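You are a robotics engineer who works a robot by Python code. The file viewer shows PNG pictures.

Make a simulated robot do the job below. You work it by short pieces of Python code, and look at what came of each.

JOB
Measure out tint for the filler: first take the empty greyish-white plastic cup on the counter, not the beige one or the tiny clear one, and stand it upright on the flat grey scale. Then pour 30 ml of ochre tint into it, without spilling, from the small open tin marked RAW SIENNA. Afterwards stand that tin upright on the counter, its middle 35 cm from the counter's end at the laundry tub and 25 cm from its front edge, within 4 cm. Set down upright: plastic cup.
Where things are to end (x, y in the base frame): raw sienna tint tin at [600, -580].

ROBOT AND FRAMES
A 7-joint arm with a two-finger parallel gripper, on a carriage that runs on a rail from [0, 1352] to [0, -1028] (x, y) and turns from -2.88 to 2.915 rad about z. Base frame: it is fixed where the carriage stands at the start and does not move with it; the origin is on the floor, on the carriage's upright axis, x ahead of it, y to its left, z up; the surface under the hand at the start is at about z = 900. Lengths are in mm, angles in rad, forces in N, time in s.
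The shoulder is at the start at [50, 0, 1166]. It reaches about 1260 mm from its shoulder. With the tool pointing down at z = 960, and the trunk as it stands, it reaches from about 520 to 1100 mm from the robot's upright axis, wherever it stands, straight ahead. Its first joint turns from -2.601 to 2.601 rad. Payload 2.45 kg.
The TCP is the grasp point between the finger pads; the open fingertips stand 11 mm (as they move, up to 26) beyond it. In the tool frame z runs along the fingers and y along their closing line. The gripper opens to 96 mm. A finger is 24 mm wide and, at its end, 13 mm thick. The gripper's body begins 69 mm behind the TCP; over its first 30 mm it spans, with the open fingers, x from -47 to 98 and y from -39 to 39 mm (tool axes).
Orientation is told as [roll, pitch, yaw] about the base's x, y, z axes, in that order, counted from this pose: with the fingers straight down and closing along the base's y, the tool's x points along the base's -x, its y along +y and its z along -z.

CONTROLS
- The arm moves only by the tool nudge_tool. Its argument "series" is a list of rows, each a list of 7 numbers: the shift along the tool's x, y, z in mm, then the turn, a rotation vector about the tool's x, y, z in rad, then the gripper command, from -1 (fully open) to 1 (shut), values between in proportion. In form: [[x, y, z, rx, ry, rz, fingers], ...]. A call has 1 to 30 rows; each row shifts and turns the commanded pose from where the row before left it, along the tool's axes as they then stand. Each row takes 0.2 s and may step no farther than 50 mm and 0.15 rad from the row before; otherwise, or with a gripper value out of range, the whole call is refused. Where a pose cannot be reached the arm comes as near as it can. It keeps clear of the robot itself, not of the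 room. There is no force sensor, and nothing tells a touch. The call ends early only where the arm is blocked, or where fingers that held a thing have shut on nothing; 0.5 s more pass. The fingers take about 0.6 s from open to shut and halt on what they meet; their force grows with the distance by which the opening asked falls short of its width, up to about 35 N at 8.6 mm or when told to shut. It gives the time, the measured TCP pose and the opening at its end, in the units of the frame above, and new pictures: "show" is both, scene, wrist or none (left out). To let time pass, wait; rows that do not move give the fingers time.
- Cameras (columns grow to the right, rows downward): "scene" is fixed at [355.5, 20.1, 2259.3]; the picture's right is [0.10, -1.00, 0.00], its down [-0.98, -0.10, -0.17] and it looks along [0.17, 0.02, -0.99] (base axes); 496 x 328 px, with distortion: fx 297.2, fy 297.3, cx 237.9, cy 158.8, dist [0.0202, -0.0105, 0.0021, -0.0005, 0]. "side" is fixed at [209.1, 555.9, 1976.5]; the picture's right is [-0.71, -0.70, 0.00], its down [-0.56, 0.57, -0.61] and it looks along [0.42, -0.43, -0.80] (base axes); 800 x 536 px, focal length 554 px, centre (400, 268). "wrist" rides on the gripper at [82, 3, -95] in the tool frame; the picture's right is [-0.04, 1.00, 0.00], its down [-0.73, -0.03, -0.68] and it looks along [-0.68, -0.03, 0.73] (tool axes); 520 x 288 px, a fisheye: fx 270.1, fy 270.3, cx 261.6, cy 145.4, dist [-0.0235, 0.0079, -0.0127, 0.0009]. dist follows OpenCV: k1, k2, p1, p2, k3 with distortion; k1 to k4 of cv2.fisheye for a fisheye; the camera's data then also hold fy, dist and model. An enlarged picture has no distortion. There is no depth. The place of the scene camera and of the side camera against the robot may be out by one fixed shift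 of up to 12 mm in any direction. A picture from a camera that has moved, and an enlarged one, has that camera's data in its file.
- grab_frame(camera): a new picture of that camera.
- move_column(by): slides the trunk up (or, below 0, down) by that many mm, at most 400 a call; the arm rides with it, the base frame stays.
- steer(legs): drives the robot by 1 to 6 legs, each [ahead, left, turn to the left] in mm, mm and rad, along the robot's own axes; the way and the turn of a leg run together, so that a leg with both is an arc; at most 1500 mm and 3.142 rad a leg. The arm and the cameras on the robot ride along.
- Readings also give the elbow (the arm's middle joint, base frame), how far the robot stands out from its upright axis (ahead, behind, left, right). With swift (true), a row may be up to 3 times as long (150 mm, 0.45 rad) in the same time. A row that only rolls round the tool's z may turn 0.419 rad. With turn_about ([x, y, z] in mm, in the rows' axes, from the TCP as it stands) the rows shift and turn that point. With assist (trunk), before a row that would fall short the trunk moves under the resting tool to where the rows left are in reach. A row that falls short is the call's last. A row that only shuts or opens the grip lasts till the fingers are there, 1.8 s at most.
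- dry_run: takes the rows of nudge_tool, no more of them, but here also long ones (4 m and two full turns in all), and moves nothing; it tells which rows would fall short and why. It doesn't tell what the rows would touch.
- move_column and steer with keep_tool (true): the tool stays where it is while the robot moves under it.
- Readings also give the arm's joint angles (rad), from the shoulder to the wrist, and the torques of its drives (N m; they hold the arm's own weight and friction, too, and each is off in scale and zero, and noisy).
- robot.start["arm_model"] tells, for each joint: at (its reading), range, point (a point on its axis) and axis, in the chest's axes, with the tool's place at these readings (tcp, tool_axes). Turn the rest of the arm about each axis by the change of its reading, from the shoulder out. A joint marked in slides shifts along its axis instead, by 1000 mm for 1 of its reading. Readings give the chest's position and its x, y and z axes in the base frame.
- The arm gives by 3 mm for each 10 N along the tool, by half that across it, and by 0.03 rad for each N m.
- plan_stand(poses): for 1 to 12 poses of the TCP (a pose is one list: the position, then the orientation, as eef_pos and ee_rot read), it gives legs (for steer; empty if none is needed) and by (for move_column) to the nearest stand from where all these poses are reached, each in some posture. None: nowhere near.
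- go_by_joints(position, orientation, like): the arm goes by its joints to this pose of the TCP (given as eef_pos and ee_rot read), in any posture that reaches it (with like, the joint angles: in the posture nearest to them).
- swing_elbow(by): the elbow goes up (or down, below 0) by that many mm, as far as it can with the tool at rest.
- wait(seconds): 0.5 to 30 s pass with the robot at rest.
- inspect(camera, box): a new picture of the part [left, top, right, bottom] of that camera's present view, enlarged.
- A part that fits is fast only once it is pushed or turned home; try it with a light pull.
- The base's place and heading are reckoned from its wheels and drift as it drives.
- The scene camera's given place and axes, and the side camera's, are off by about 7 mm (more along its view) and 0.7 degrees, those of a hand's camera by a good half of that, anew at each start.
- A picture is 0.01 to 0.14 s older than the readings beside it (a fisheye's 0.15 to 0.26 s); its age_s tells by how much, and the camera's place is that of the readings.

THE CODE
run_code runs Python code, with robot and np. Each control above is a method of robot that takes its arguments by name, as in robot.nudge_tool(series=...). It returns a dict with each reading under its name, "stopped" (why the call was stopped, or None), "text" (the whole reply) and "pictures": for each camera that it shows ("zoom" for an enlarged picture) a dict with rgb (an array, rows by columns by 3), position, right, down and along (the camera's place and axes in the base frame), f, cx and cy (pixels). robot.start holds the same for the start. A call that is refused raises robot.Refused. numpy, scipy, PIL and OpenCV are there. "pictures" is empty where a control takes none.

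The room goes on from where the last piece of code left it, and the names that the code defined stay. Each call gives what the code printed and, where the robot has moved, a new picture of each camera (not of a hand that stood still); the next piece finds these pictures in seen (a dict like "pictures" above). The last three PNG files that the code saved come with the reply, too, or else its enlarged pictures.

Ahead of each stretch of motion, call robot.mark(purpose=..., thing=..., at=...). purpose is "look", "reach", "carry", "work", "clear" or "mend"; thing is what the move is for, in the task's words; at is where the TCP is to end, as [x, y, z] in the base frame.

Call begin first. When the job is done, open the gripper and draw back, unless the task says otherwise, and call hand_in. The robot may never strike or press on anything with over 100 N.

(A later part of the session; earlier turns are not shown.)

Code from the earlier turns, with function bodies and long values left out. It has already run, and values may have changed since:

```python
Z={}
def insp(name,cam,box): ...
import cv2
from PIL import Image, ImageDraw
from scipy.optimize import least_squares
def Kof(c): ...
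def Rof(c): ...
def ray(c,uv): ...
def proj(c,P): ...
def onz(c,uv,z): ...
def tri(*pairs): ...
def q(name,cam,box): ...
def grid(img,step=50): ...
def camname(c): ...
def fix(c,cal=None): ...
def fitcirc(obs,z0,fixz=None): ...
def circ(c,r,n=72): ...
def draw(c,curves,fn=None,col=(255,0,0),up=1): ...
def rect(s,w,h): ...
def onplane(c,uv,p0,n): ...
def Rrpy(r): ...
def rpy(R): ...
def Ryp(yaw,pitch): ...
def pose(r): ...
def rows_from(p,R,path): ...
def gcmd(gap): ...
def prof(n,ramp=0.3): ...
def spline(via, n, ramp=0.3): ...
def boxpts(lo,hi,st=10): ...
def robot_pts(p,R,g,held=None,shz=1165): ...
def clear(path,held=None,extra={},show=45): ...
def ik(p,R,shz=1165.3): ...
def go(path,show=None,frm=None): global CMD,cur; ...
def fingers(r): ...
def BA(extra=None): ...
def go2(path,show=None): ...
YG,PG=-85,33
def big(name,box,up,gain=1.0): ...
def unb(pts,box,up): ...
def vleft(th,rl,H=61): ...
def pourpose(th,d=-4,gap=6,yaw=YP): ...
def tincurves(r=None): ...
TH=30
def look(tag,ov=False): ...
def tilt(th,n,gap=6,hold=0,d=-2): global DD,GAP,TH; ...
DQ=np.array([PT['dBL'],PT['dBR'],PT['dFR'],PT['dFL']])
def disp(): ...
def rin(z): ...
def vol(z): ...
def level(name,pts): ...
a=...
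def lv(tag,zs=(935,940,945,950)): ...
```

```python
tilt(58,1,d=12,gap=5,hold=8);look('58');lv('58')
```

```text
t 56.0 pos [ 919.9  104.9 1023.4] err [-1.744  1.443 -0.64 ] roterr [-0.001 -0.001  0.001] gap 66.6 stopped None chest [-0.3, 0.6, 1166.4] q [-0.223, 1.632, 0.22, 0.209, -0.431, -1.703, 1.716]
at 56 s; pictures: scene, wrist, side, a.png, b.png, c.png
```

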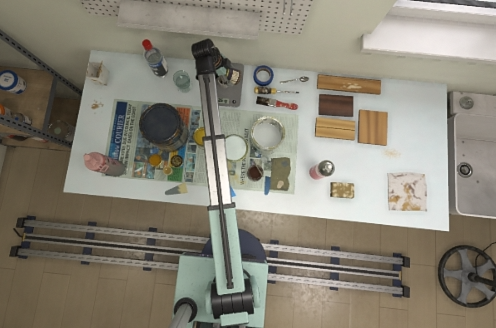

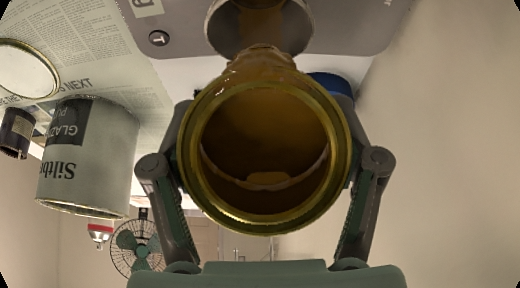

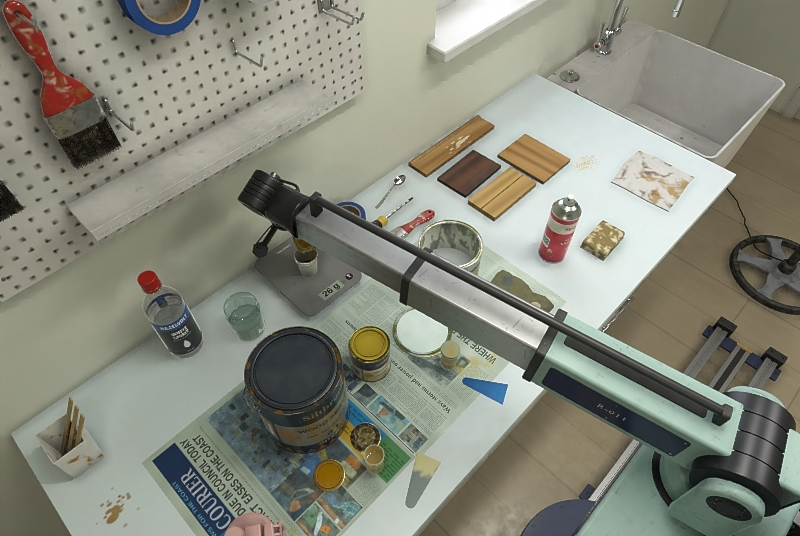

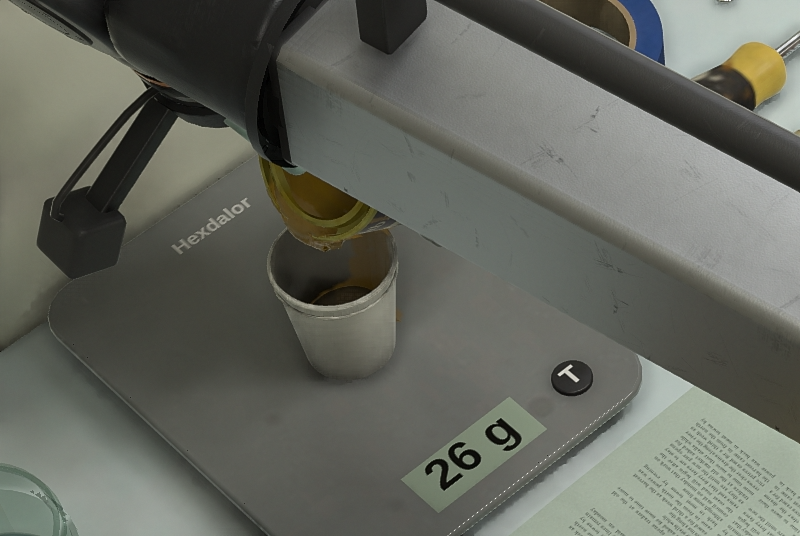

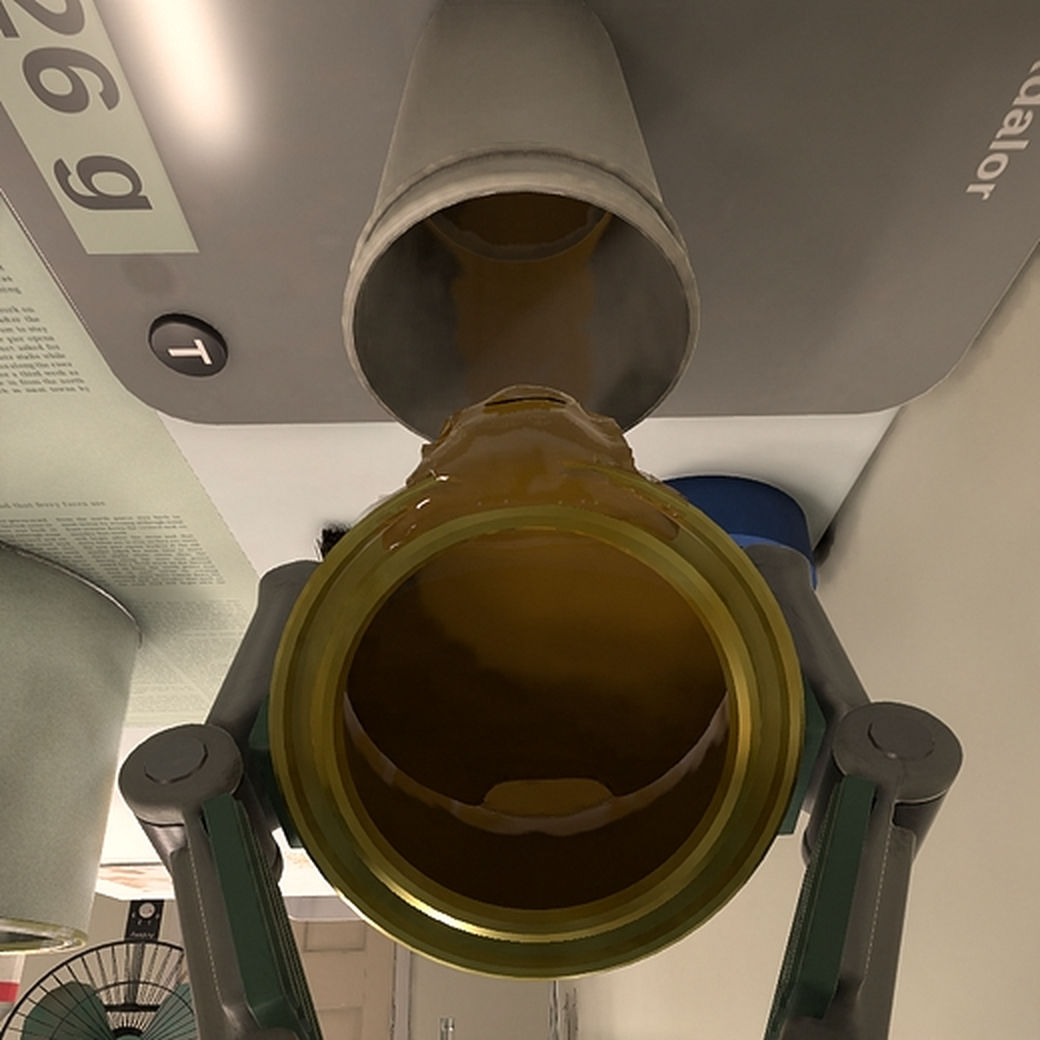

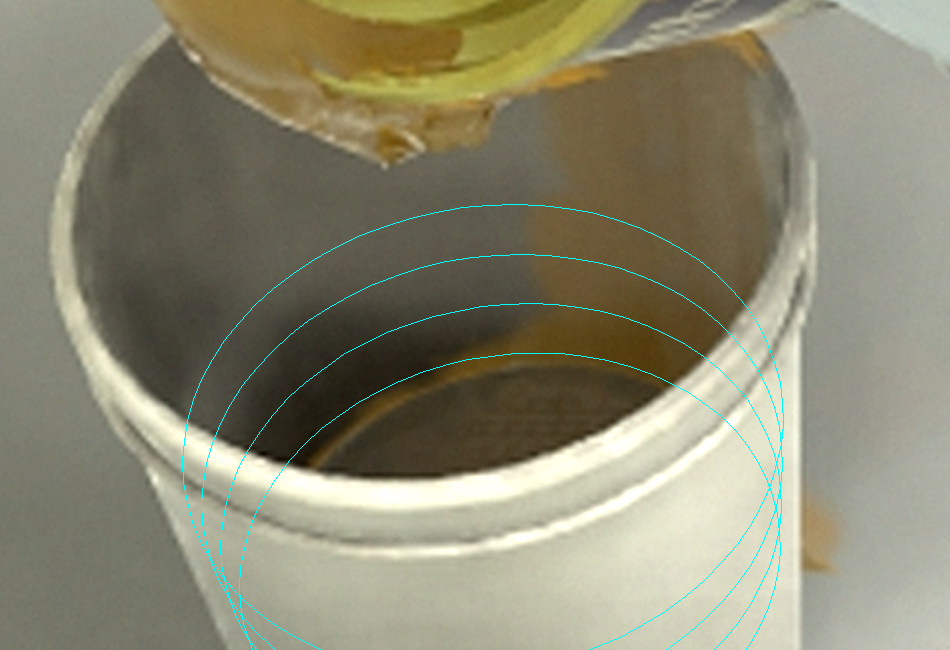

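```python
tilt(58.7,1,d=13,gap=8,hold=4);look('59');lv('59')
```

```text
t 57.1 pos [ 922.   106.8 1028.2] err [0.398 2.142 0.266] roterr [-0.002 -0.003  0.001] gap 66.6 stopped None chest [-0.3, 0.6, 1166.4] q [-0.227, 1.635, 0.222, 0.211, -0.447, -1.709, 1.716]
at 57 s; pictures: scene, wrist, side, a.png, b.png, c.png
```

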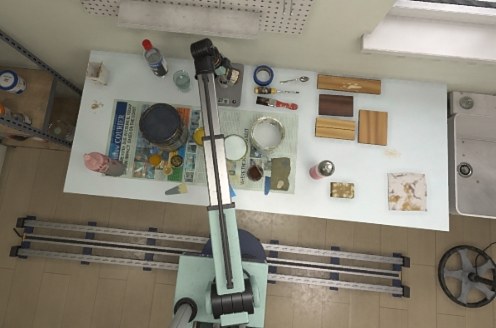

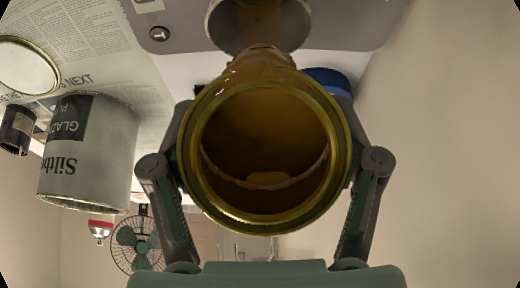

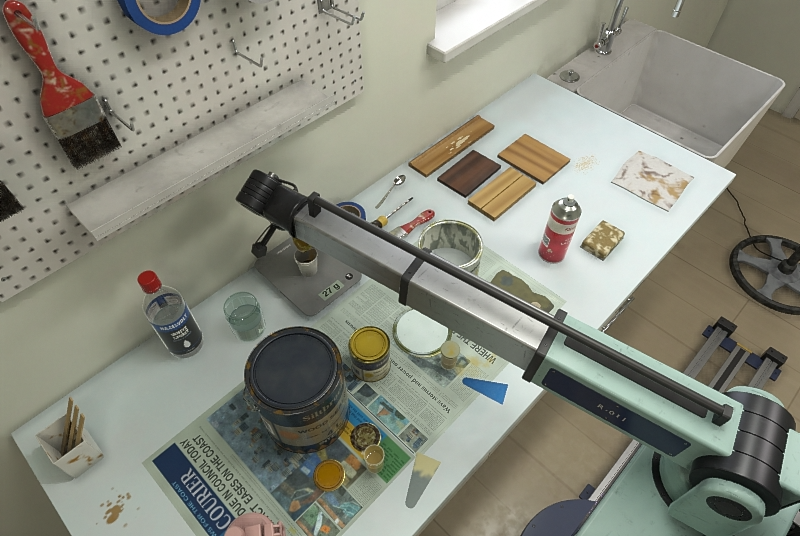

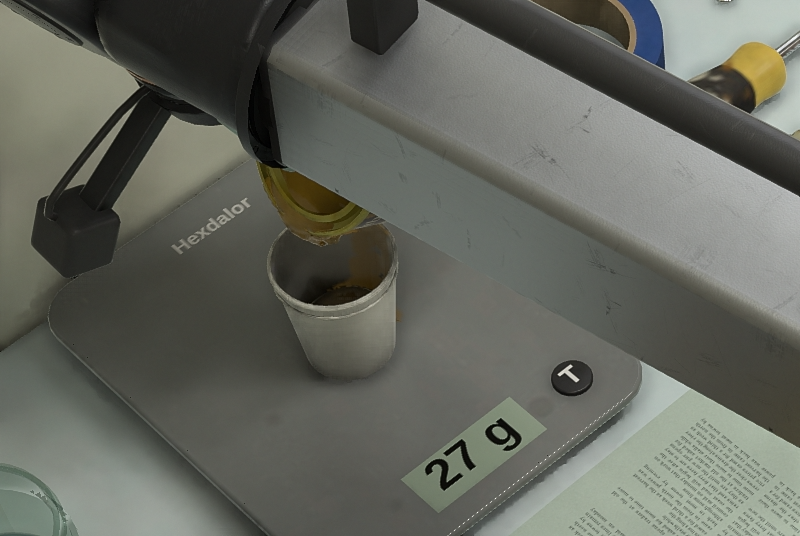

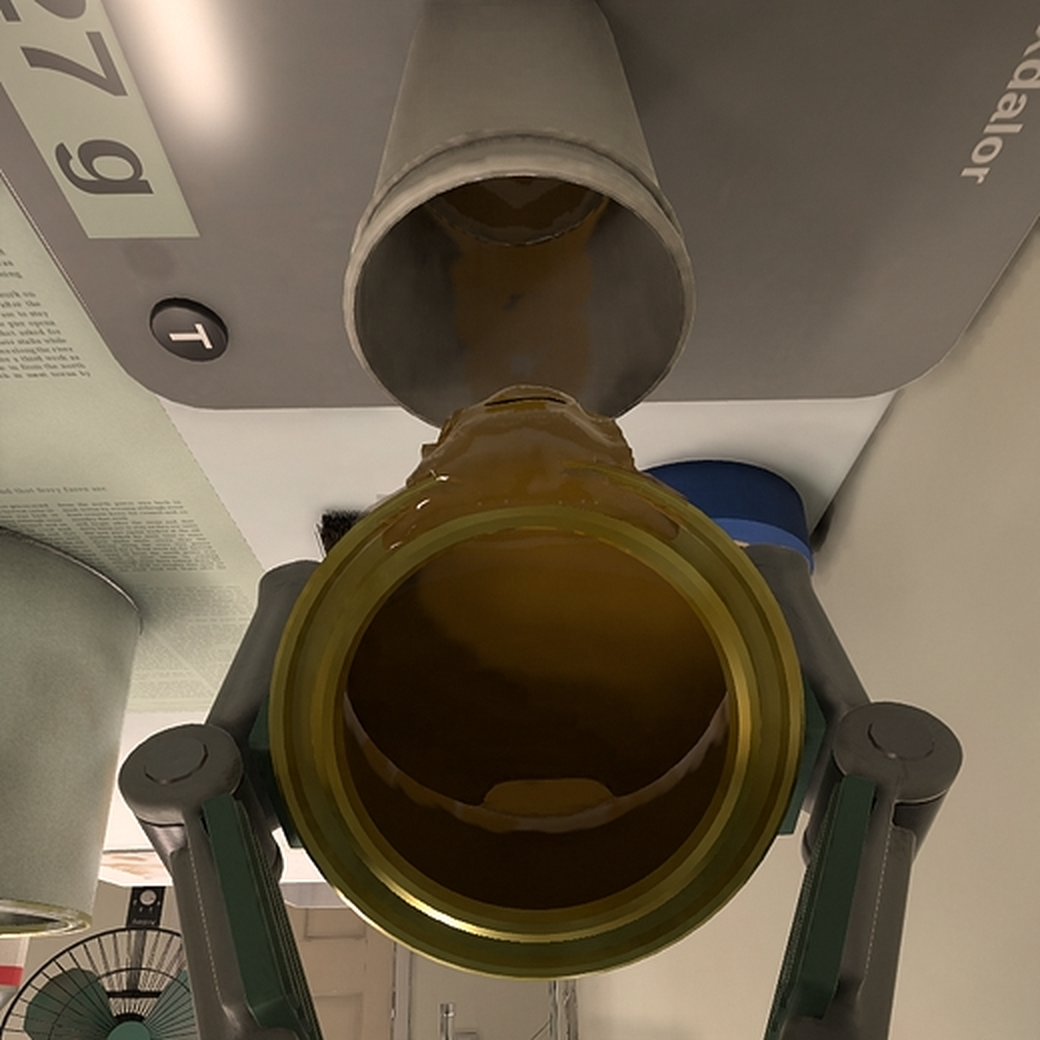

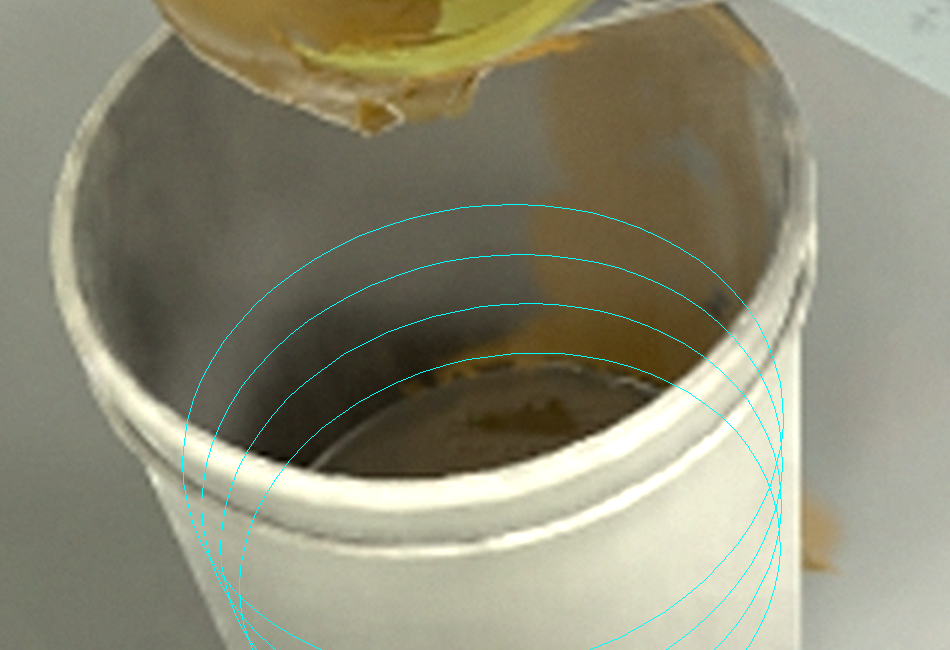

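```python
r=robot.wait(seconds=1.5);print(r['time']);look('59b');lv('59b')
```

```text
58.6
at 59 s; pictures: scene, wrist, side, a.png, b.png, c.png
```

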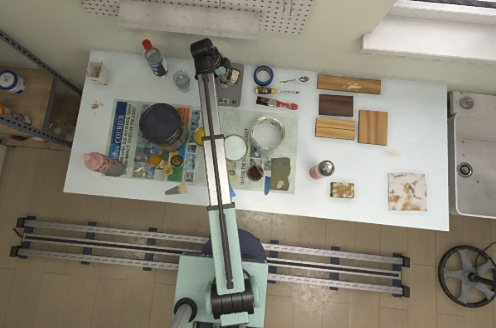

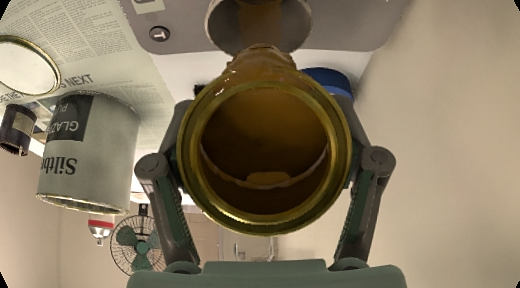

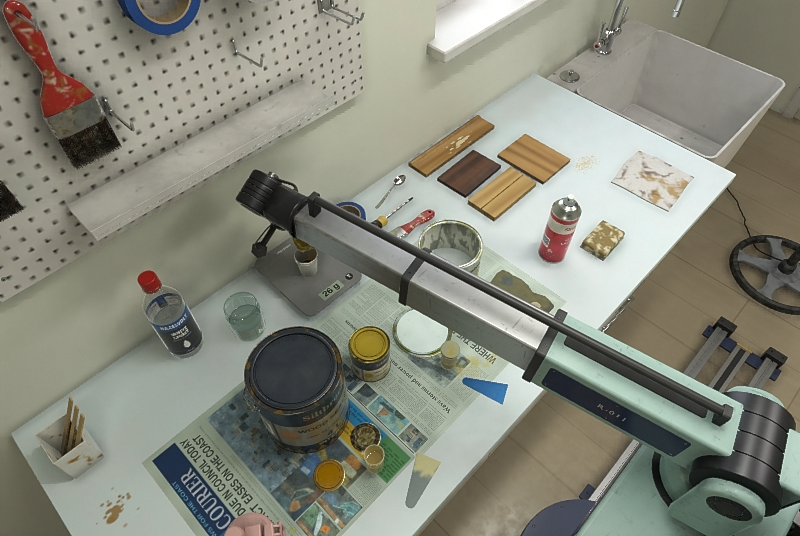

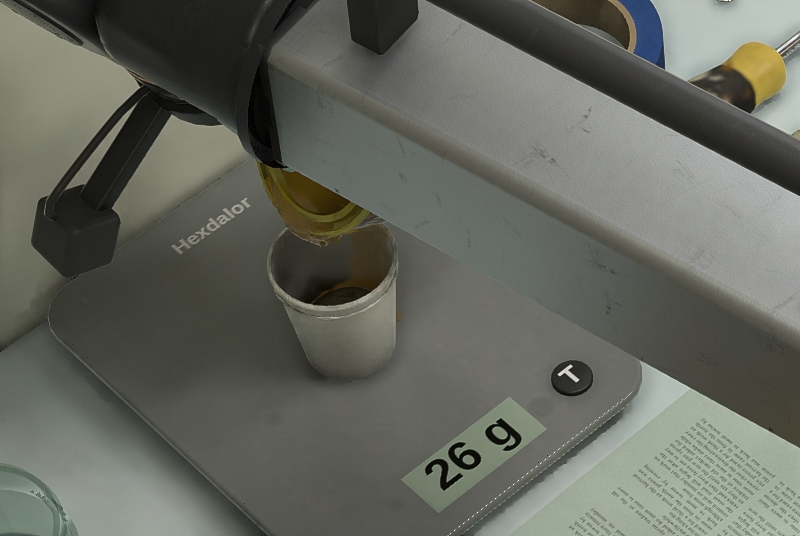

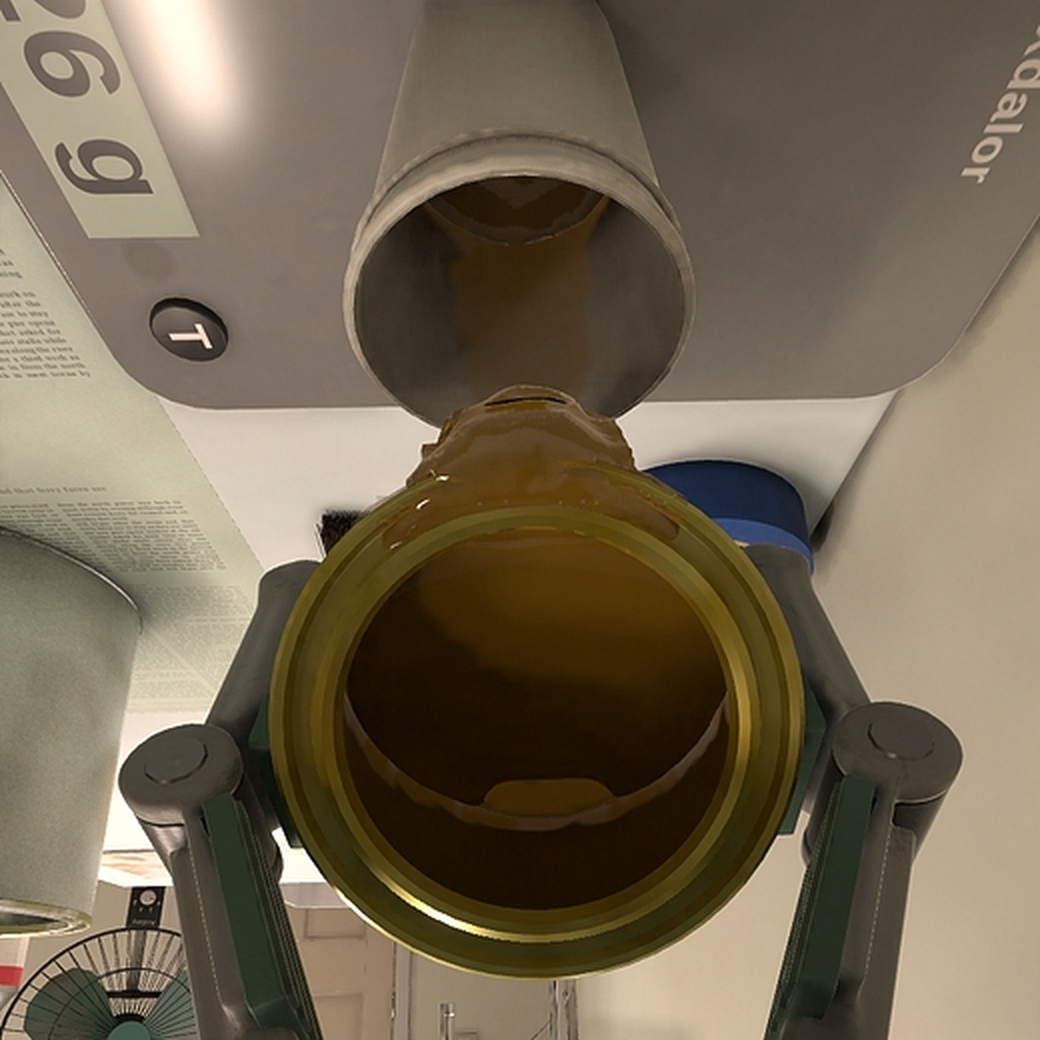

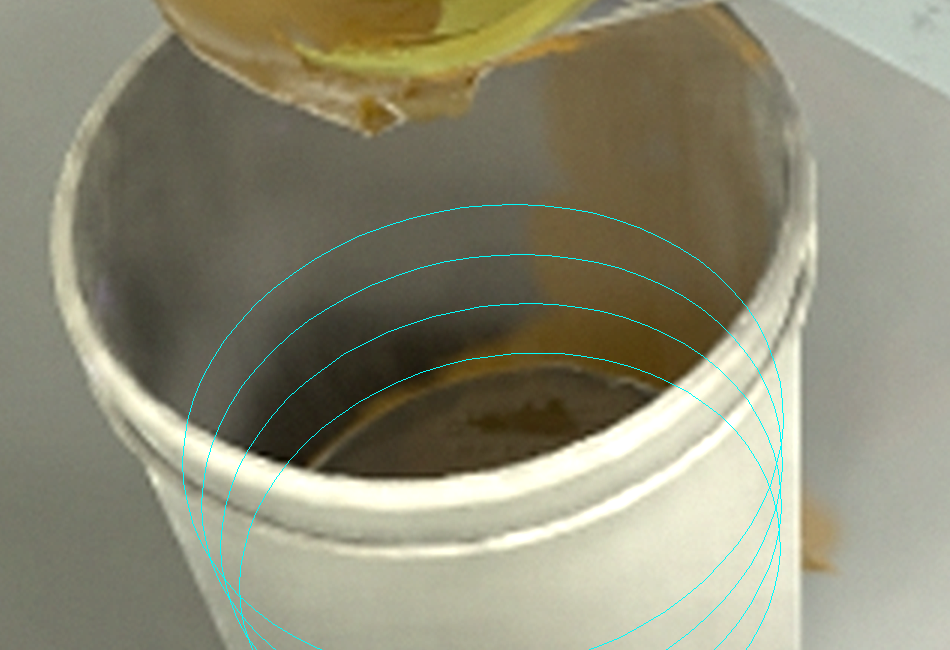

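```python
def rectd(c):
    H=cv2.getPerspectiveTransform(proj(fix(c),DQ).astype(np.float32),np.float32([[0,0],[200,0],[200,80],[0,80]]))
    return cv2.warpPerspective(c['rgb'],H,(200,80))
def glyphs(im):
    g=cv2.cvtColor(im,cv2.COLOR_RGB2GRAY).astype(float); m=(g<0.55*np.median(g)).astype(np.uint8); m[:2]=0;m[-2:]=0;m[:,:3]=0;m[:,-3:]=0
    n,l,st,_=cv2.connectedComponentsWithStats(m); k=sorted([i for i in range(1,n) if st[i,4]>150],key=lambda i:st[i,0])[:-1]
    return [cv2.resize((l[st[i,1]:st[i,1]+st[i,3],st[i,0]:st[i,0]+st[i,2]]==i).astype(np.float32),(16,24),interpolation=cv2.INTER_AREA) for i in k]
TP={}
for n,s in [('scale_side','0'),('sg2','316'),('sp43','5'),('sp59','27')]:
    for ch,g in zip(s,glyphs(rectd(Z[n]))): TP[ch]=g
import glob
fs=[f for f in glob.glob('/usr/**/*.ttf',recursive=True) if 'Bold' in f and 'Sans' in f and 'Mono' not in f and 'Obl' not in f and 'Ital' not in f];print(fs[:5])
from PIL import ImageFont
fs.sort(key=lambda f:'Liberation' not in f)
font=ImageFont.truetype(fs[0],70) if fs else ImageFont.load_default(70)
def synth(ch):
    im=Image.new('L',(100,110));ImageDraw.Draw(im).text((10,10),ch,font=font,fill=255,stroke_width=0 if fs else 2);a=np.array(im.crop(im.getbbox()))/255.
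    return cv2.resize(a.astype(np.float32),(16,24),interpolation=cv2.INTER_AREA)
for ch in '489': TP[ch]=synth(ch)
def cls(g):
    e={k:float(np.abs(g-v).mean()) for k,v in TP.items()};k=min(e,key=e.get);return k,round(e[k],2)
def readd(c):
    o=[cls(g) for g in glyphs(rectd(c))]; return (int(''.join(a for a,_ in o)) if o else None),[b for _,b in o]
print([cls(synth(ch)) for ch in '0123567'])
print({n:readd(Z[n]) for n in Z if n.startswith('sp')})
def tongue(c):
    g=cv2.cvtColor(c['rgb'],cv2.COLOR_RGB2GRAY).astype(np.float32)[222:280,205:325];g=np.log(g+5);g=cv2.GaussianBlur(g,(0,0),1)-cv2.GaussianBlur(g,(0,0),4);return (g-g.mean())/g.std()
print({n:round(float((tongue(Z[n])*tongue(Z['wp59b'])).mean()),2) for n in Z if n.startswith('wp5')})
```

```text
[]
[('0', 0.05), ('3', 0.34), ('2', 0.14), ('3', 0.11), ('5', 0.11), ('6', 0.11), ('7', 0.07)]
{'sp30': (5, [0.05]), 'sp39': (5, [0.0]), 'sp43': (5, [0.0]), 'sp47': (5, [0.0]), 'sp50': (5, [0.0]), 'sp53': (7, [0.04]), 'sp53b': (17, [0.06, 0.02]), 'sp55': (17, [0.06, 0.02]), 'sp56': (26, [0.0, 0.04]), 'sp57': (26, [0.0, 0.04]), 'sp58': (26, [0.0, 0.04]), 'sp59': (27, [0.0, 0.0]), 'sp59b': (26, [0.0, 0.04])}
{'wp50': 0.02, 'wp53': 0.36, 'wp53b': 0.37, 'wp55': 0.44, 'wp56': 0.9, 'wp57': 0.9, 'wp58': 0.9, 'wp59': 1.0, 'wp59b': 1.0}
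at 59 s; pictures: none, as the robot has not moved
```

```python
LOG=[]
def sense():
    c=robot.inspect(camera='side',box=[268,208,368,305])['pictures']['zoom']; w=robot.inspect(camera='wrist',box=[120,0,400,200])['pictures']['zoom']
    g,e=readd(c); k=float((tongue(w)*tongue(Z['wp59b'])).mean()); LOG.append((TH,g,k,c,w)); print('  TH',round(TH,1),'g',g,e,'same',round(k,2)); return g,k
flow=False
while TH<61.5:
    tilt(TH+0.8,1,d=12,gap=7,hold=1); g,k=sense()
    if k<0.7 or g is None or g>=28: flow=True;break
if flow:
    if TH>59.6: tilt(59.0,1,d=12,gap=7); g,k=sense()
    hist=[g]
    for i in range(10):
        if g is None or g>=37:
            tilt(54,2,d=12,gap=7); sense(); break
        if len(hist)>=5 and max(hist[-4:])-min(hist[-4:])<=0: break
        print(robot.wait(seconds=0.5)['time']); g,k=sense(); hist.append(g)
look('60');lv('60')
```

```text
t 59.4 pos [ 921.   105.2 1024.7] err [-0.629  1.304 -1.188] roterr [ 0.001 -0.002  0.001] gap 66.6 stopped None chest [-0.3, 0.6, 1166.4] q [-0.229, 1.632, 0.222, 0.211, -0.459, -1.707, 1.717]
  TH 59.5 g 26 [0.0, 0.04] same 0.95
t 59.9 pos [ 921.8  104.4 1024.7] err [ 0.18   0.259 -0.933] roterr [ 0.006 -0.002  0.002] gap 66.6 stopped None chest [-0.3, 0.7, 1166.4] q [-0.23, 1.628, 0.222, 0.211, -0.468, -1.709, 1.719]
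  TH 60.3 g 26 [0.0, 0.04] same 0.87
t 60.6 pos [ 919.8  104.6 1025.4] err [-1.812  0.206  0.012] roterr [ 0.002 -0.003  0.002] gap 66.6 stopped None chest [-0.4, 0.6, 1166.4] q [-0.234, 1.627, 0.222, 0.211, -0.485, -1.71, 1.721]
  TH 61.1 g 26 [0.0, 0.04] same 0.31
t 61.2 pos [ 920.2  104.1 1025.6] err [-1.434  0.353 -0.454] roterr [-0.002 -0.001  0.001] gap 66.6 stopped None chest [-0.4, 0.5, 1166.4] q [-0.227, 1.632, 0.222, 0.211, -0.452, -1.707, 1.716]
  TH 59.0 g 27 [0.0, 0.0] same 0.4
61.8
  TH 59.0 g 29 [0.0, 0.11] same 0.33
62.3
  TH 59.0 g 30 [0.04, 0.03] same 0.56
62.9
  TH 59.0 g 33 [0.04, 0.05] same 0.43
63.4
  TH 59.0 g 33 [0.04, 0.05] same 0.49
64.0
  TH 59.0 g 32 [0.04, 0.03] same 0.61
64.5
  TH 59.0 g 35 [0.04, 0.06] same 0.6
65.0
  TH 59.0 g 35 [0.04, 0.06] same 0.61
65.6
  TH 59.0 g 35 [0.04, 0.06] same 0.61
66.1
  TH 59.0 g 35 [0.04, 0.05] same 0.61
at 66 s; pictures: scene, wrist, side, a.png, b.png, c.png
```

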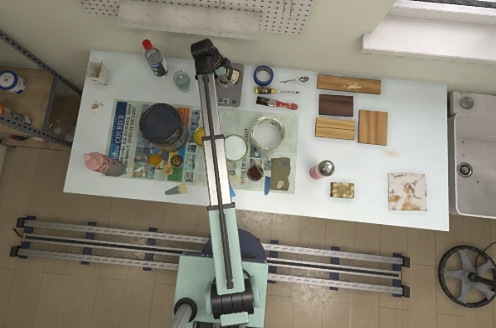

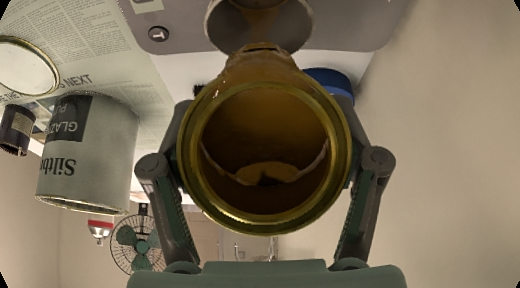

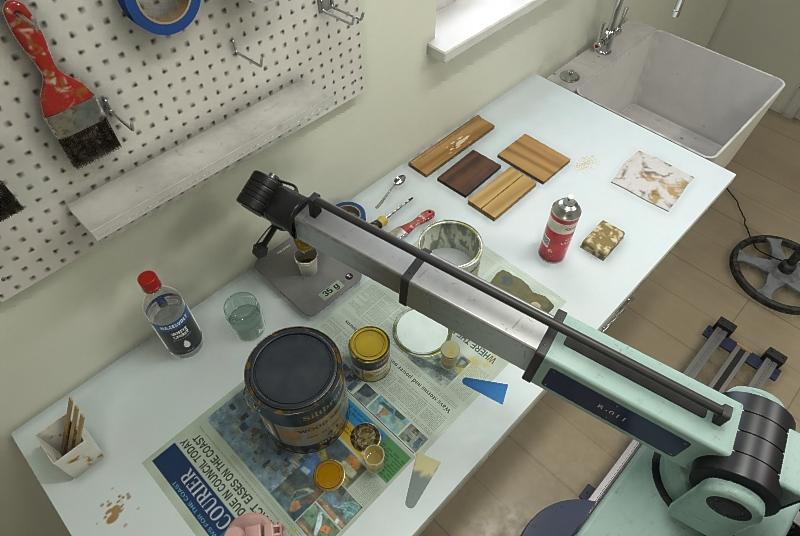

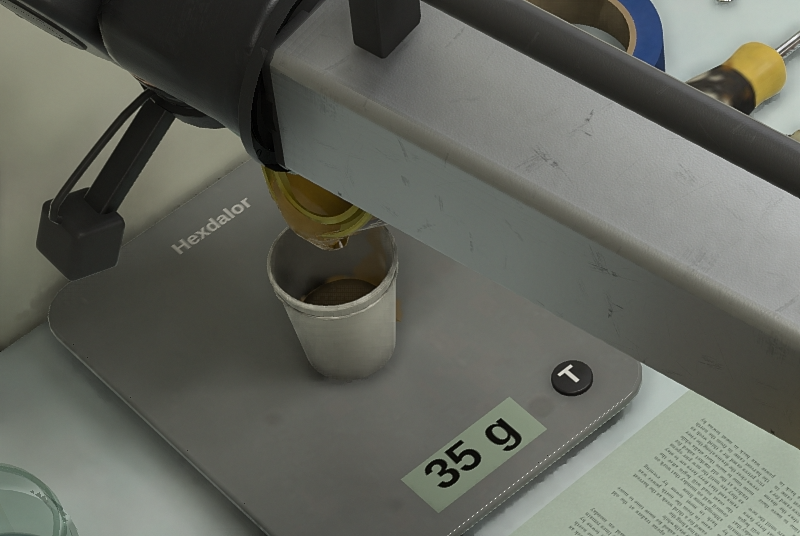

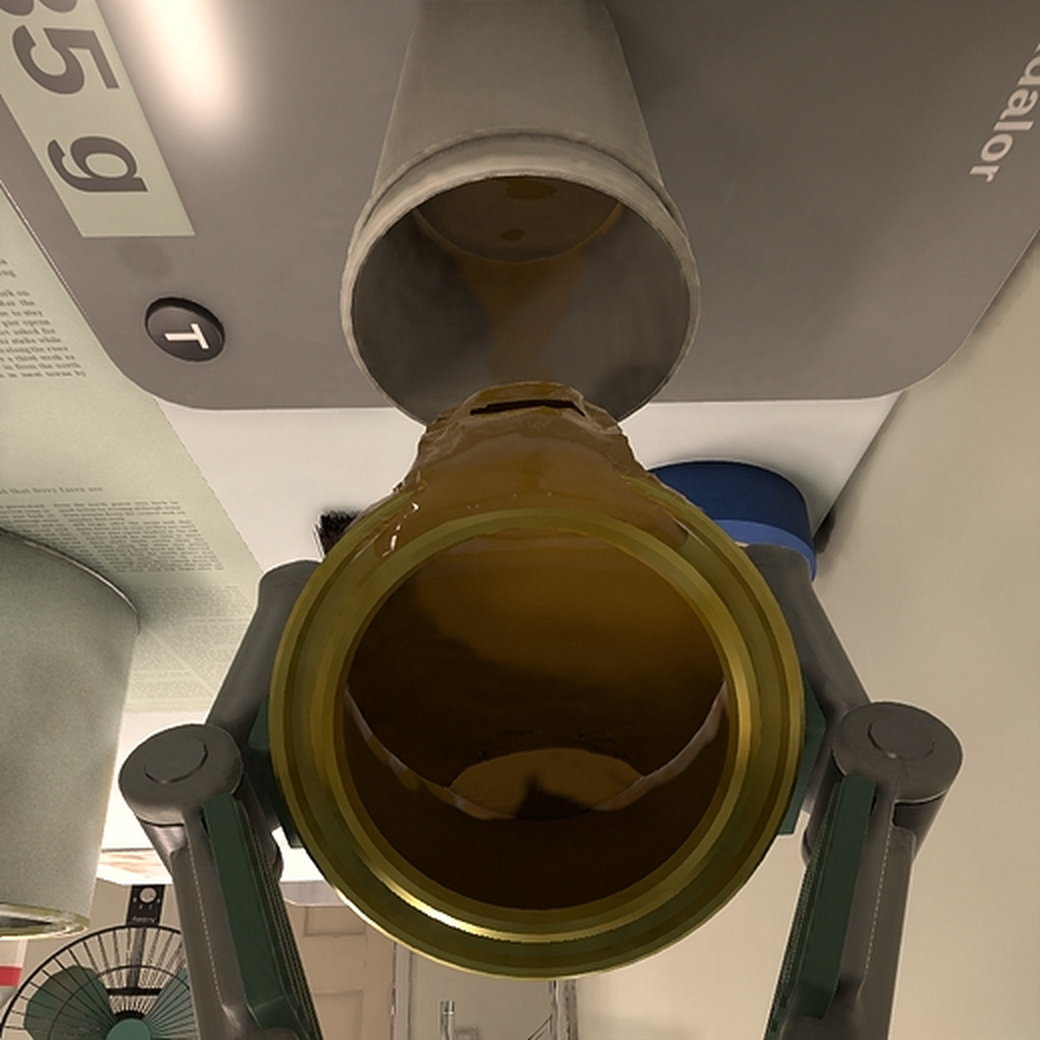

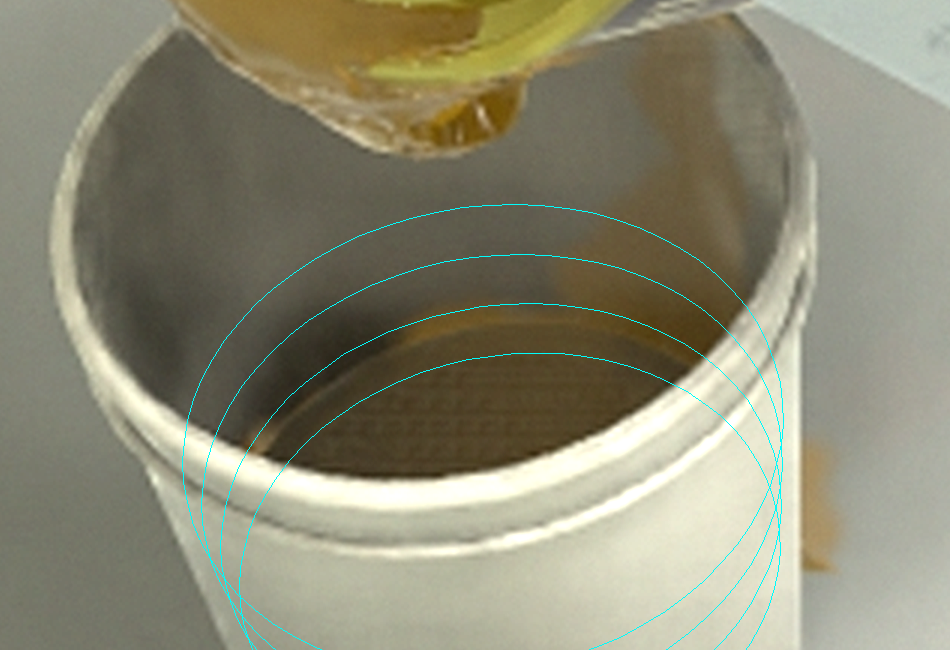

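```python
def gam(a,g=0.5,k=1.0): return (255*np.clip(a/255.*k,0,1)**g).astype(np.uint8)
ims=[cv2.resize(gam(Z['wp'+t]['rgb'][255:465,163:373],0.55,2),None,fx=2.4,fy=2.4,interpolation=cv2.INTER_CUBIC) for t in ('47','50','53','53b','56','60')]
Image.fromarray(np.vstack([np.hstack(ims[:3]),np.hstack(ims[3:])])).save('a.png')
ims=[cv2.resize(gam(l[3]['rgb'][170:390,240:430],0.8,1.8),None,fx=2,fy=2,interpolation=cv2.INTER_CUBIC) for l in LOG[2:10]]
Image.fromarray(np.vstack([np.hstack(ims[:4]),np.hstack(ims[4:])])).save('b.png')
q('c60','scene',[205,62,255,100]);big('c60',(0,0,496,324),2,1.3).save('c.png')
print('side',level('sq60',unb([(530,320),(400,346),(300,412),(640,332)],(550,850),3)),level('sq59b',unb([(530,365),(400,396),(330,448),(640,376)],(550,850),3)))
print('wrist',level('wp60',[(259,130.5)]),level('wp59b',[(259,121.5)]))
```

```text
side [(919.0, 0.2), (919.0, 0.2), (919.0, 0.2), (919.0, 0.2)] [(919.0, 0.2), (919.0, 0.2), (919.0, 0.2), (919.0, 0.2)]
wrist [(938.4, 21.8)] [(937.1, 20.2)]
at 66 s; pictures: a.png, b.png, c.png
```

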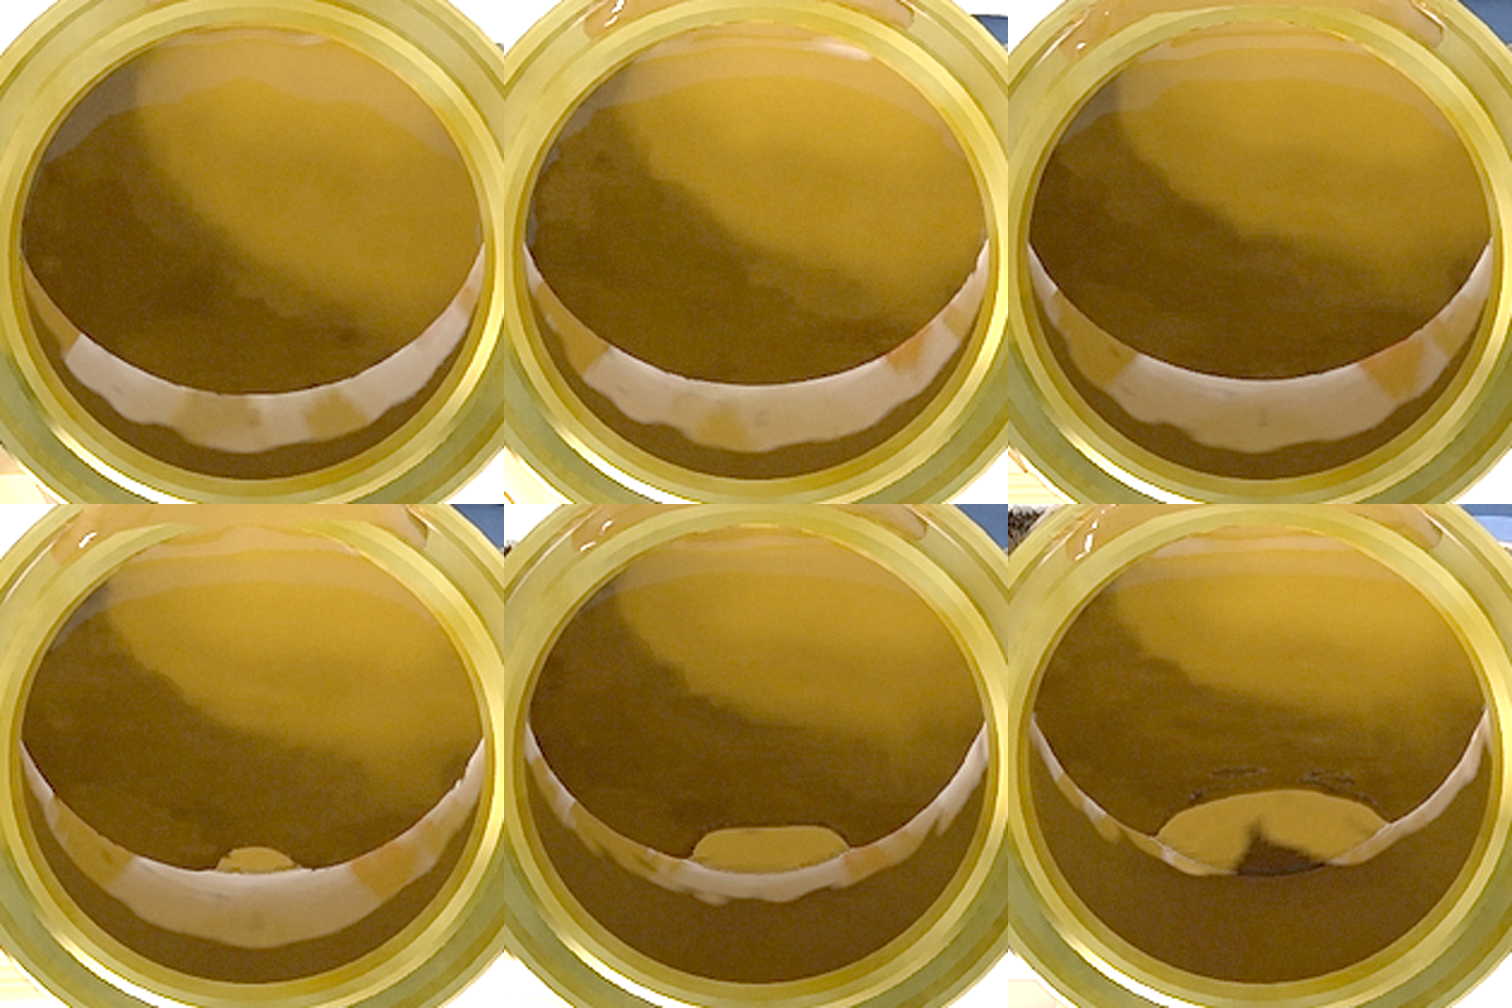

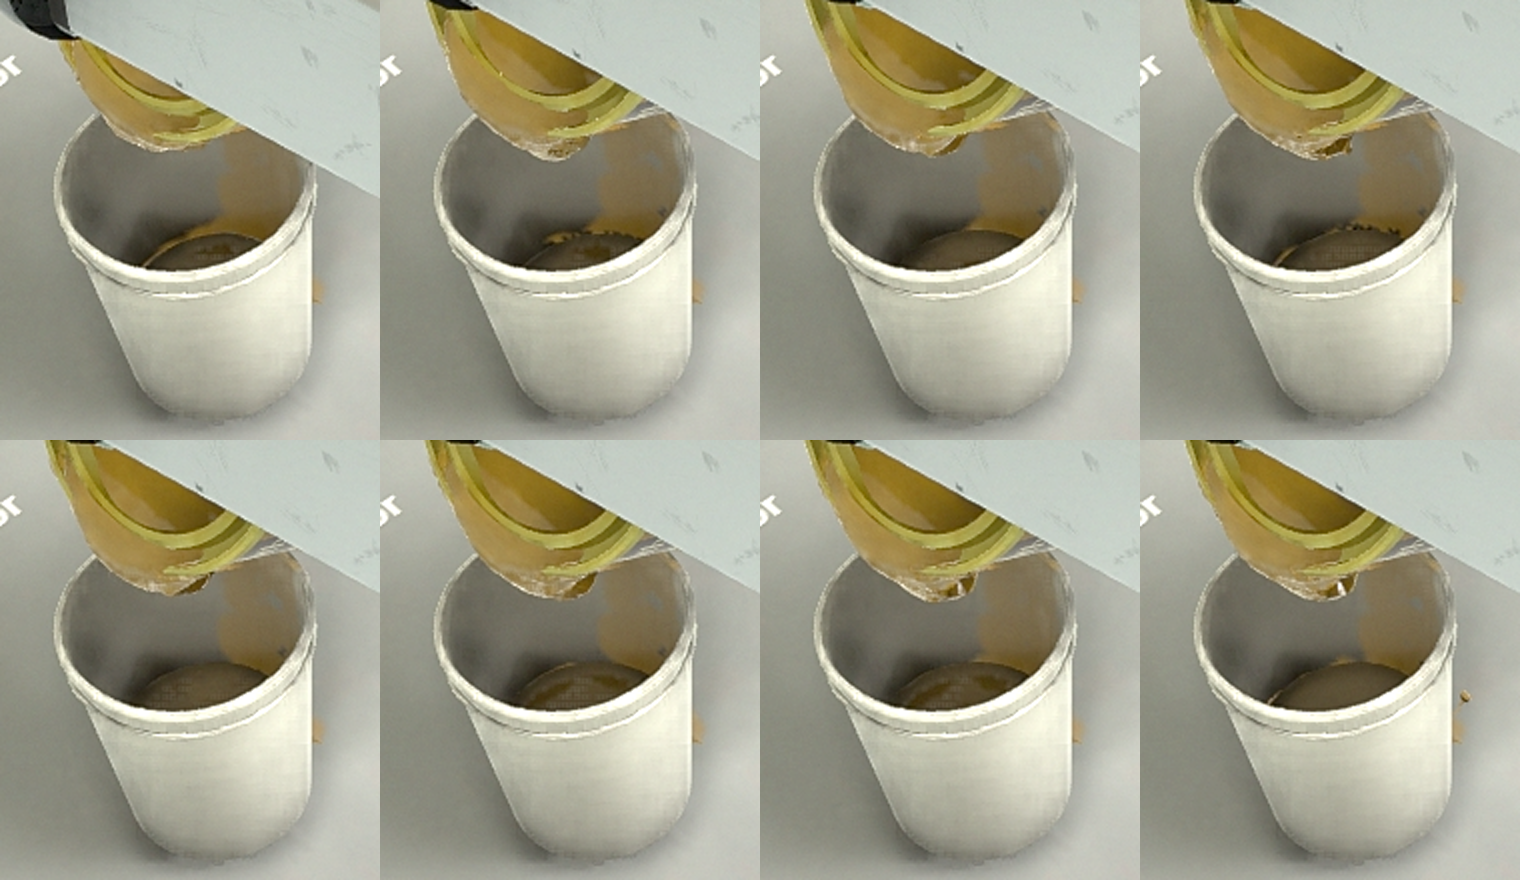

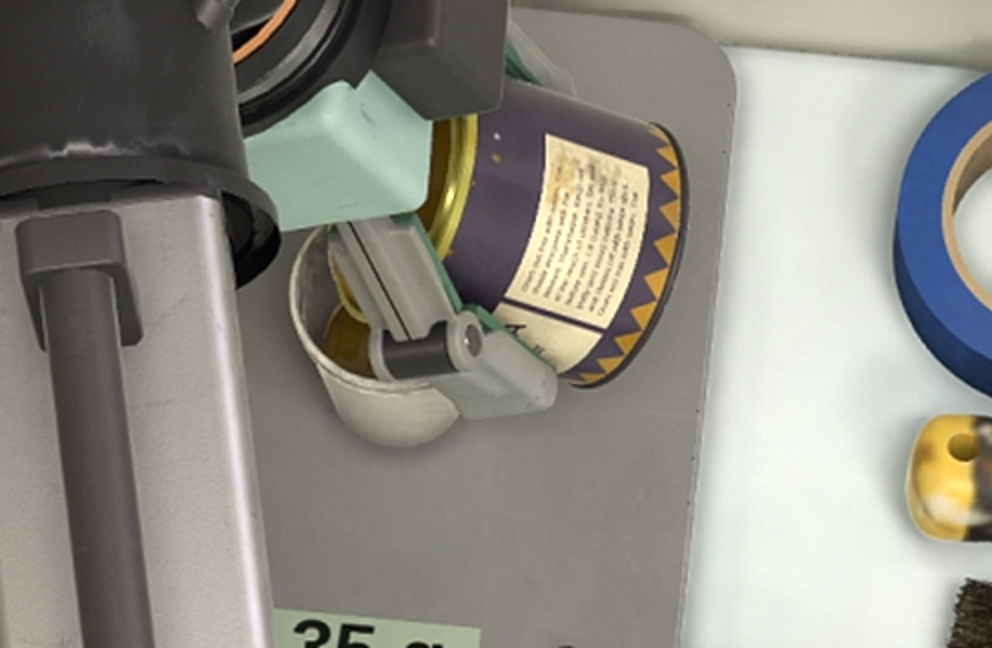

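```python
def level(name,pts,c=None):
    out=[]
    for u in pts:
        zs=np.arange(965,919,-0.05); cc_=c or fix(Z[name]); d=ray(cc_,u); P=cc_['position']+d*((zs-cc_['position'][2])/d[2])[:,None]
        e=np.hypot(P[:,0]-920.7,P[:,1]-130.7)-rin(zs); i=np.where(e<0)[0][-1]; out.append((round(float(zs[i]),1),round(float(vol(zs[i])),1)))
    return out
print('side',level('sq60',unb([(530,320),(400,346),(300,412),(640,332)],(550,850),3)),level('sq59b',unb([(530,365),(400,396),(330,448),(640,376)],(550,850),3)))
# wrist camera in the tin's frame: use the grasp-time camera, with the present picture's intrinsics
def tincam(name):
    c=dict(fix(Z['wtin2'])); 
    for k in('f','cx','cy','rgb'): c[k]=Z[name][k]
    return c
c=tincam('wp47'); pts=np.array([(270,715),(805,715),(537,456),(537,980),(345,530),(728,530),(350,902),(725,902)])/2-0.25
P=onz(c,pts,964); s=least_squares(lambda x:np.linalg.norm(P[:,:2]-x[:2],axis=1)-x[2],[514,196,35]);print(s.x,s.fun); TC=s.x[:2]
X,Y=np.meshgrid(np.linspace(-34,34,137),np.linspace(-34,34,137))
vis=[]
for t,g0 in (('39',0),('43',0),('47',0),('50',0.3),('53',2),('53b',12),('55',12),('56',21.4),('60',30)):
    c=tincam('wp'+t); im=c['rgb'].astype(float); L=np.log(cv2.GaussianBlur(im.sum(2),(0,0),0.7)+10); pts=[]
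    for x in list(range(186,225,2))+list(range(312,352,2)):
        yc=350+np.sqrt(max(0,1-((x-268)/100)**2))*75-22+(47-{'53b':53.5}.get(t,float(t[:2])))*1.1+14
        lo,hi=int(yc-12),int(yc+8); hi=min(hi,int(358+np.sqrt(94**2-(x-268)**2))-3); g=np.gradient(L[:,x]); i=lo+np.argmax(g[lo:hi]); pts.append((x,i+0.5*(g[i-1]-g[i+1])/(g[i-1]-2*g[i]+g[i+1])))
    pts=np.array(pts); v=cv2.resize(gam(c['rgb'][255:465,163:373],0.55,2),None,fx=2,fy=2)
    for u in pts: cv2.circle(v,(int((u[0]-163)*2+.5),int((u[1]-255)*2+.5)),1,(0,255,255),-1)
    vis.append(v); th={'39':39,'43':43,'47':47,'50':50.5,'53':53.5,'53b':53.5,'55':55,'56':55.3,'60':59}[t]; o=[]
    for rr in (32.5,33.5):
        d=ray(c,pts); p0=c['position']-[*TC,901.5]; A=(d[:,:2]**2).sum(1);B=d[:,:2]@p0[:2];C=p0[:2]@p0[:2]-rr*rr; Q=p0+d*((-B+np.sqrt(B*B-A*C))/A)[:,None]
        f=np.array([-np.cos(np.radians(YG)),-np.sin(np.radians(YG))]); h=Q[:,2]-Q[:,:2]@f*np.tan(np.radians(th)); h0=(np.median(h[:20])+np.median(h[20:]))/2
        V=(np.clip(h0+Y*np.tan(np.radians(th)),0,61)*(X*X+Y*Y<rr*rr)).sum()*0.25/1000; o.append((round(float(h0),1),round(float(V),1)))
    print(t,g0,o)
Image.fromarray(np.vstack([np.hstack(vis[i:i+3]) for i in(0,3,6)])).save('a.png')
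```

```text
Traceback (most recent call last):
  File "code45", line 8, in <module>
    print('side',level('sq60',unb([(530,320),(400,346),(300,412),(640,332)],(550,850),3)),level('sq59b',unb([(530,365),(400,396),(330,448),(640,376)],(550,850),3)))
                 ~~~~~^^^^^^^^^^^^^^^^^^^^^^^^^^^^^^^^^^^^^^^^^^^^^^^^^^^^^^^^^^^^^^^^^^^
  File "code45", line 6, in level
    e=np.hypot(P[:,0]-920.7,P[:,1]-130.7)-rin(zs); i=np.where(e<0)[0][-1]; out.append((round(float(zs[i]),1),round(float(vol(zs[i])),1)))
                                                     ~~~~~~~~~~~~~~~~^^^^
IndexError: index -1 is out of bounds for axis 0 with size 0
at 66 s; pictures: none, as the robot has not moved
```

```python
def u3(pts): return [((x+550.5)/3-0.5,(y+850.5)/3-0.5) for x,y in pts]
print('side',level('sq60',u3([(530,320),(400,346),(300,412),(640,332)])),level('sq59b',u3([(530,365),(400,396),(330,448),(640,376)])))
def tincam(name):
    c=dict(fix(Z['wtin2'])); 
    for k in('f','cx','cy','rgb'): c[k]=Z[name][k]
    return c
c=tincam('wp47'); pts=np.array([(270,715),(805,715),(537,456),(537,980),(345,530),(728,530),(350,902),(725,902)])/2-0.25
P=onz(c,pts,964); s=least_squares(lambda x:np.linalg.norm(P[:,:2]-x[:2],axis=1)-x[2],[514,196,35]);print(s.x,s.fun); TC=s.x[:2]
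X,Y=np.meshgrid(np.linspace(-34,34,137),np.linspace(-34,34,137))
vis=[]
SEED={'47':[(25,260),(80,335),(165,385),(340,385),(450,305),(483,245)],'50':[(26,255),(106,347),(252,384),(416,335),(484,238)],'53':[(24,248),(129,354),(252,380),(412,331),(482,243)],'53b':[(24,241),(140,355),(360,351),(420,318),(483,236)],'55':[(24,235),(140,351),(360,348),(420,314),(483,230)],'56':[(24,221),(66,294),(146,344),(396,322),(482,216)],'60':[(24,208),(77,291),(146,335),(385,318),(432,281),(480,201)]}
def tinvol(t,th,seed):
    c=tincam('wp'+t); im=c['rgb'].astype(float); L=np.log(cv2.GaussianBlur(im.sum(2),(0,0),0.7)+10); pts=[]
    S=np.array(seed)/2.4+[163,255]-[268,340]; an=np.arctan2(S[:,1],S[:,0])[::-1]; rad=np.hypot(*S.T)[::-1]
    from scipy.ndimage import map_coordinates
    for a in np.radians(np.r_[np.linspace(22,48,20),np.linspace(132,158,20)]):
        rs=np.interp(a,an,rad)+np.arange(-5,4,0.1); g=np.gradient(map_coordinates(L,[340+rs*np.sin(a),268+rs*np.cos(a)],order=3)); r_=rs[np.argmax(g)]; pts.append((268+r_*np.cos(a),340+r_*np.sin(a)))
    pts=np.array(pts); v=cv2.resize(gam(c['rgb'][255:465,163:373],0.55,2),None,fx=2,fy=2)
    for u in pts: cv2.circle(v,(int((u[0]-163)*2+1),int((u[1]-255)*2+1)),1,(0,255,255),-1)
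    o=[]
    for rr in (32.5,33.5):
        d=ray(c,pts); p0=c['position']-[*TC,901.5]; A=(d[:,:2]**2).sum(1);B=d[:,:2]@p0[:2];C=p0[:2]@p0[:2]-rr*rr; Q=p0+d*((-B+np.sqrt(B*B-A*C))/A)[:,None]
        f=np.array([-np.cos(np.radians(YG)),-np.sin(np.radians(YG))]); h=Q[:,2]-Q[:,:2]@f*np.tan(np.radians(th)); h0=(np.median(h[:20])+np.median(h[20:]))/2
        V=(np.clip(h0+Y*np.tan(np.radians(th)),0,61)*(X*X+Y*Y<rr*rr)).sum()*0.25/1000; o.append((round(float(h0),1),round(float(V),1)))
    return o,v
for t,g0,th in (('47',0,47),('50',0.3,50.5),('53',2,53.5),('53b',12,53.5),('55',12,55),('56',21.4,55.3),('60',30,59)):
    o,v=tinvol(t,th,SEED[t]);vis.append(v);print(t,g0,o)
Image.fromarray(np.vstack([np.hstack(vis[:4]),np.hstack(vis[3:])])).save('a.png')
```

```text
side [(938.4, 21.8), (938.3, 21.6), (938.0, 21.3), (939.1, 22.6)] [(933.8, 16.1), (933.7, 15.9), (932.9, 15.0), (934.4, 16.8)]
[514.919 196.588  34.678] [-0.063  0.003 -0.298  0.213  0.243  0.191 -0.125 -0.165]
47 0 [(41.6, 134.3), (39.4, 135.7)]
50 0.3 [(41.8, 132.8), (39.7, 134.5)]
53 2 [(42.4, 132.1), (40.3, 134.3)]
53b 12 [(40.4, 127.1), (38.3, 128.8)]
55 12 [(40.8, 126.9), (38.8, 129.0)]
56 21.4 [(38.0, 119.8), (35.9, 121.5)]
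60 30 [(37.9, 117.4), (35.9, 119.9)]
at 66 s; pictures: a.png
```

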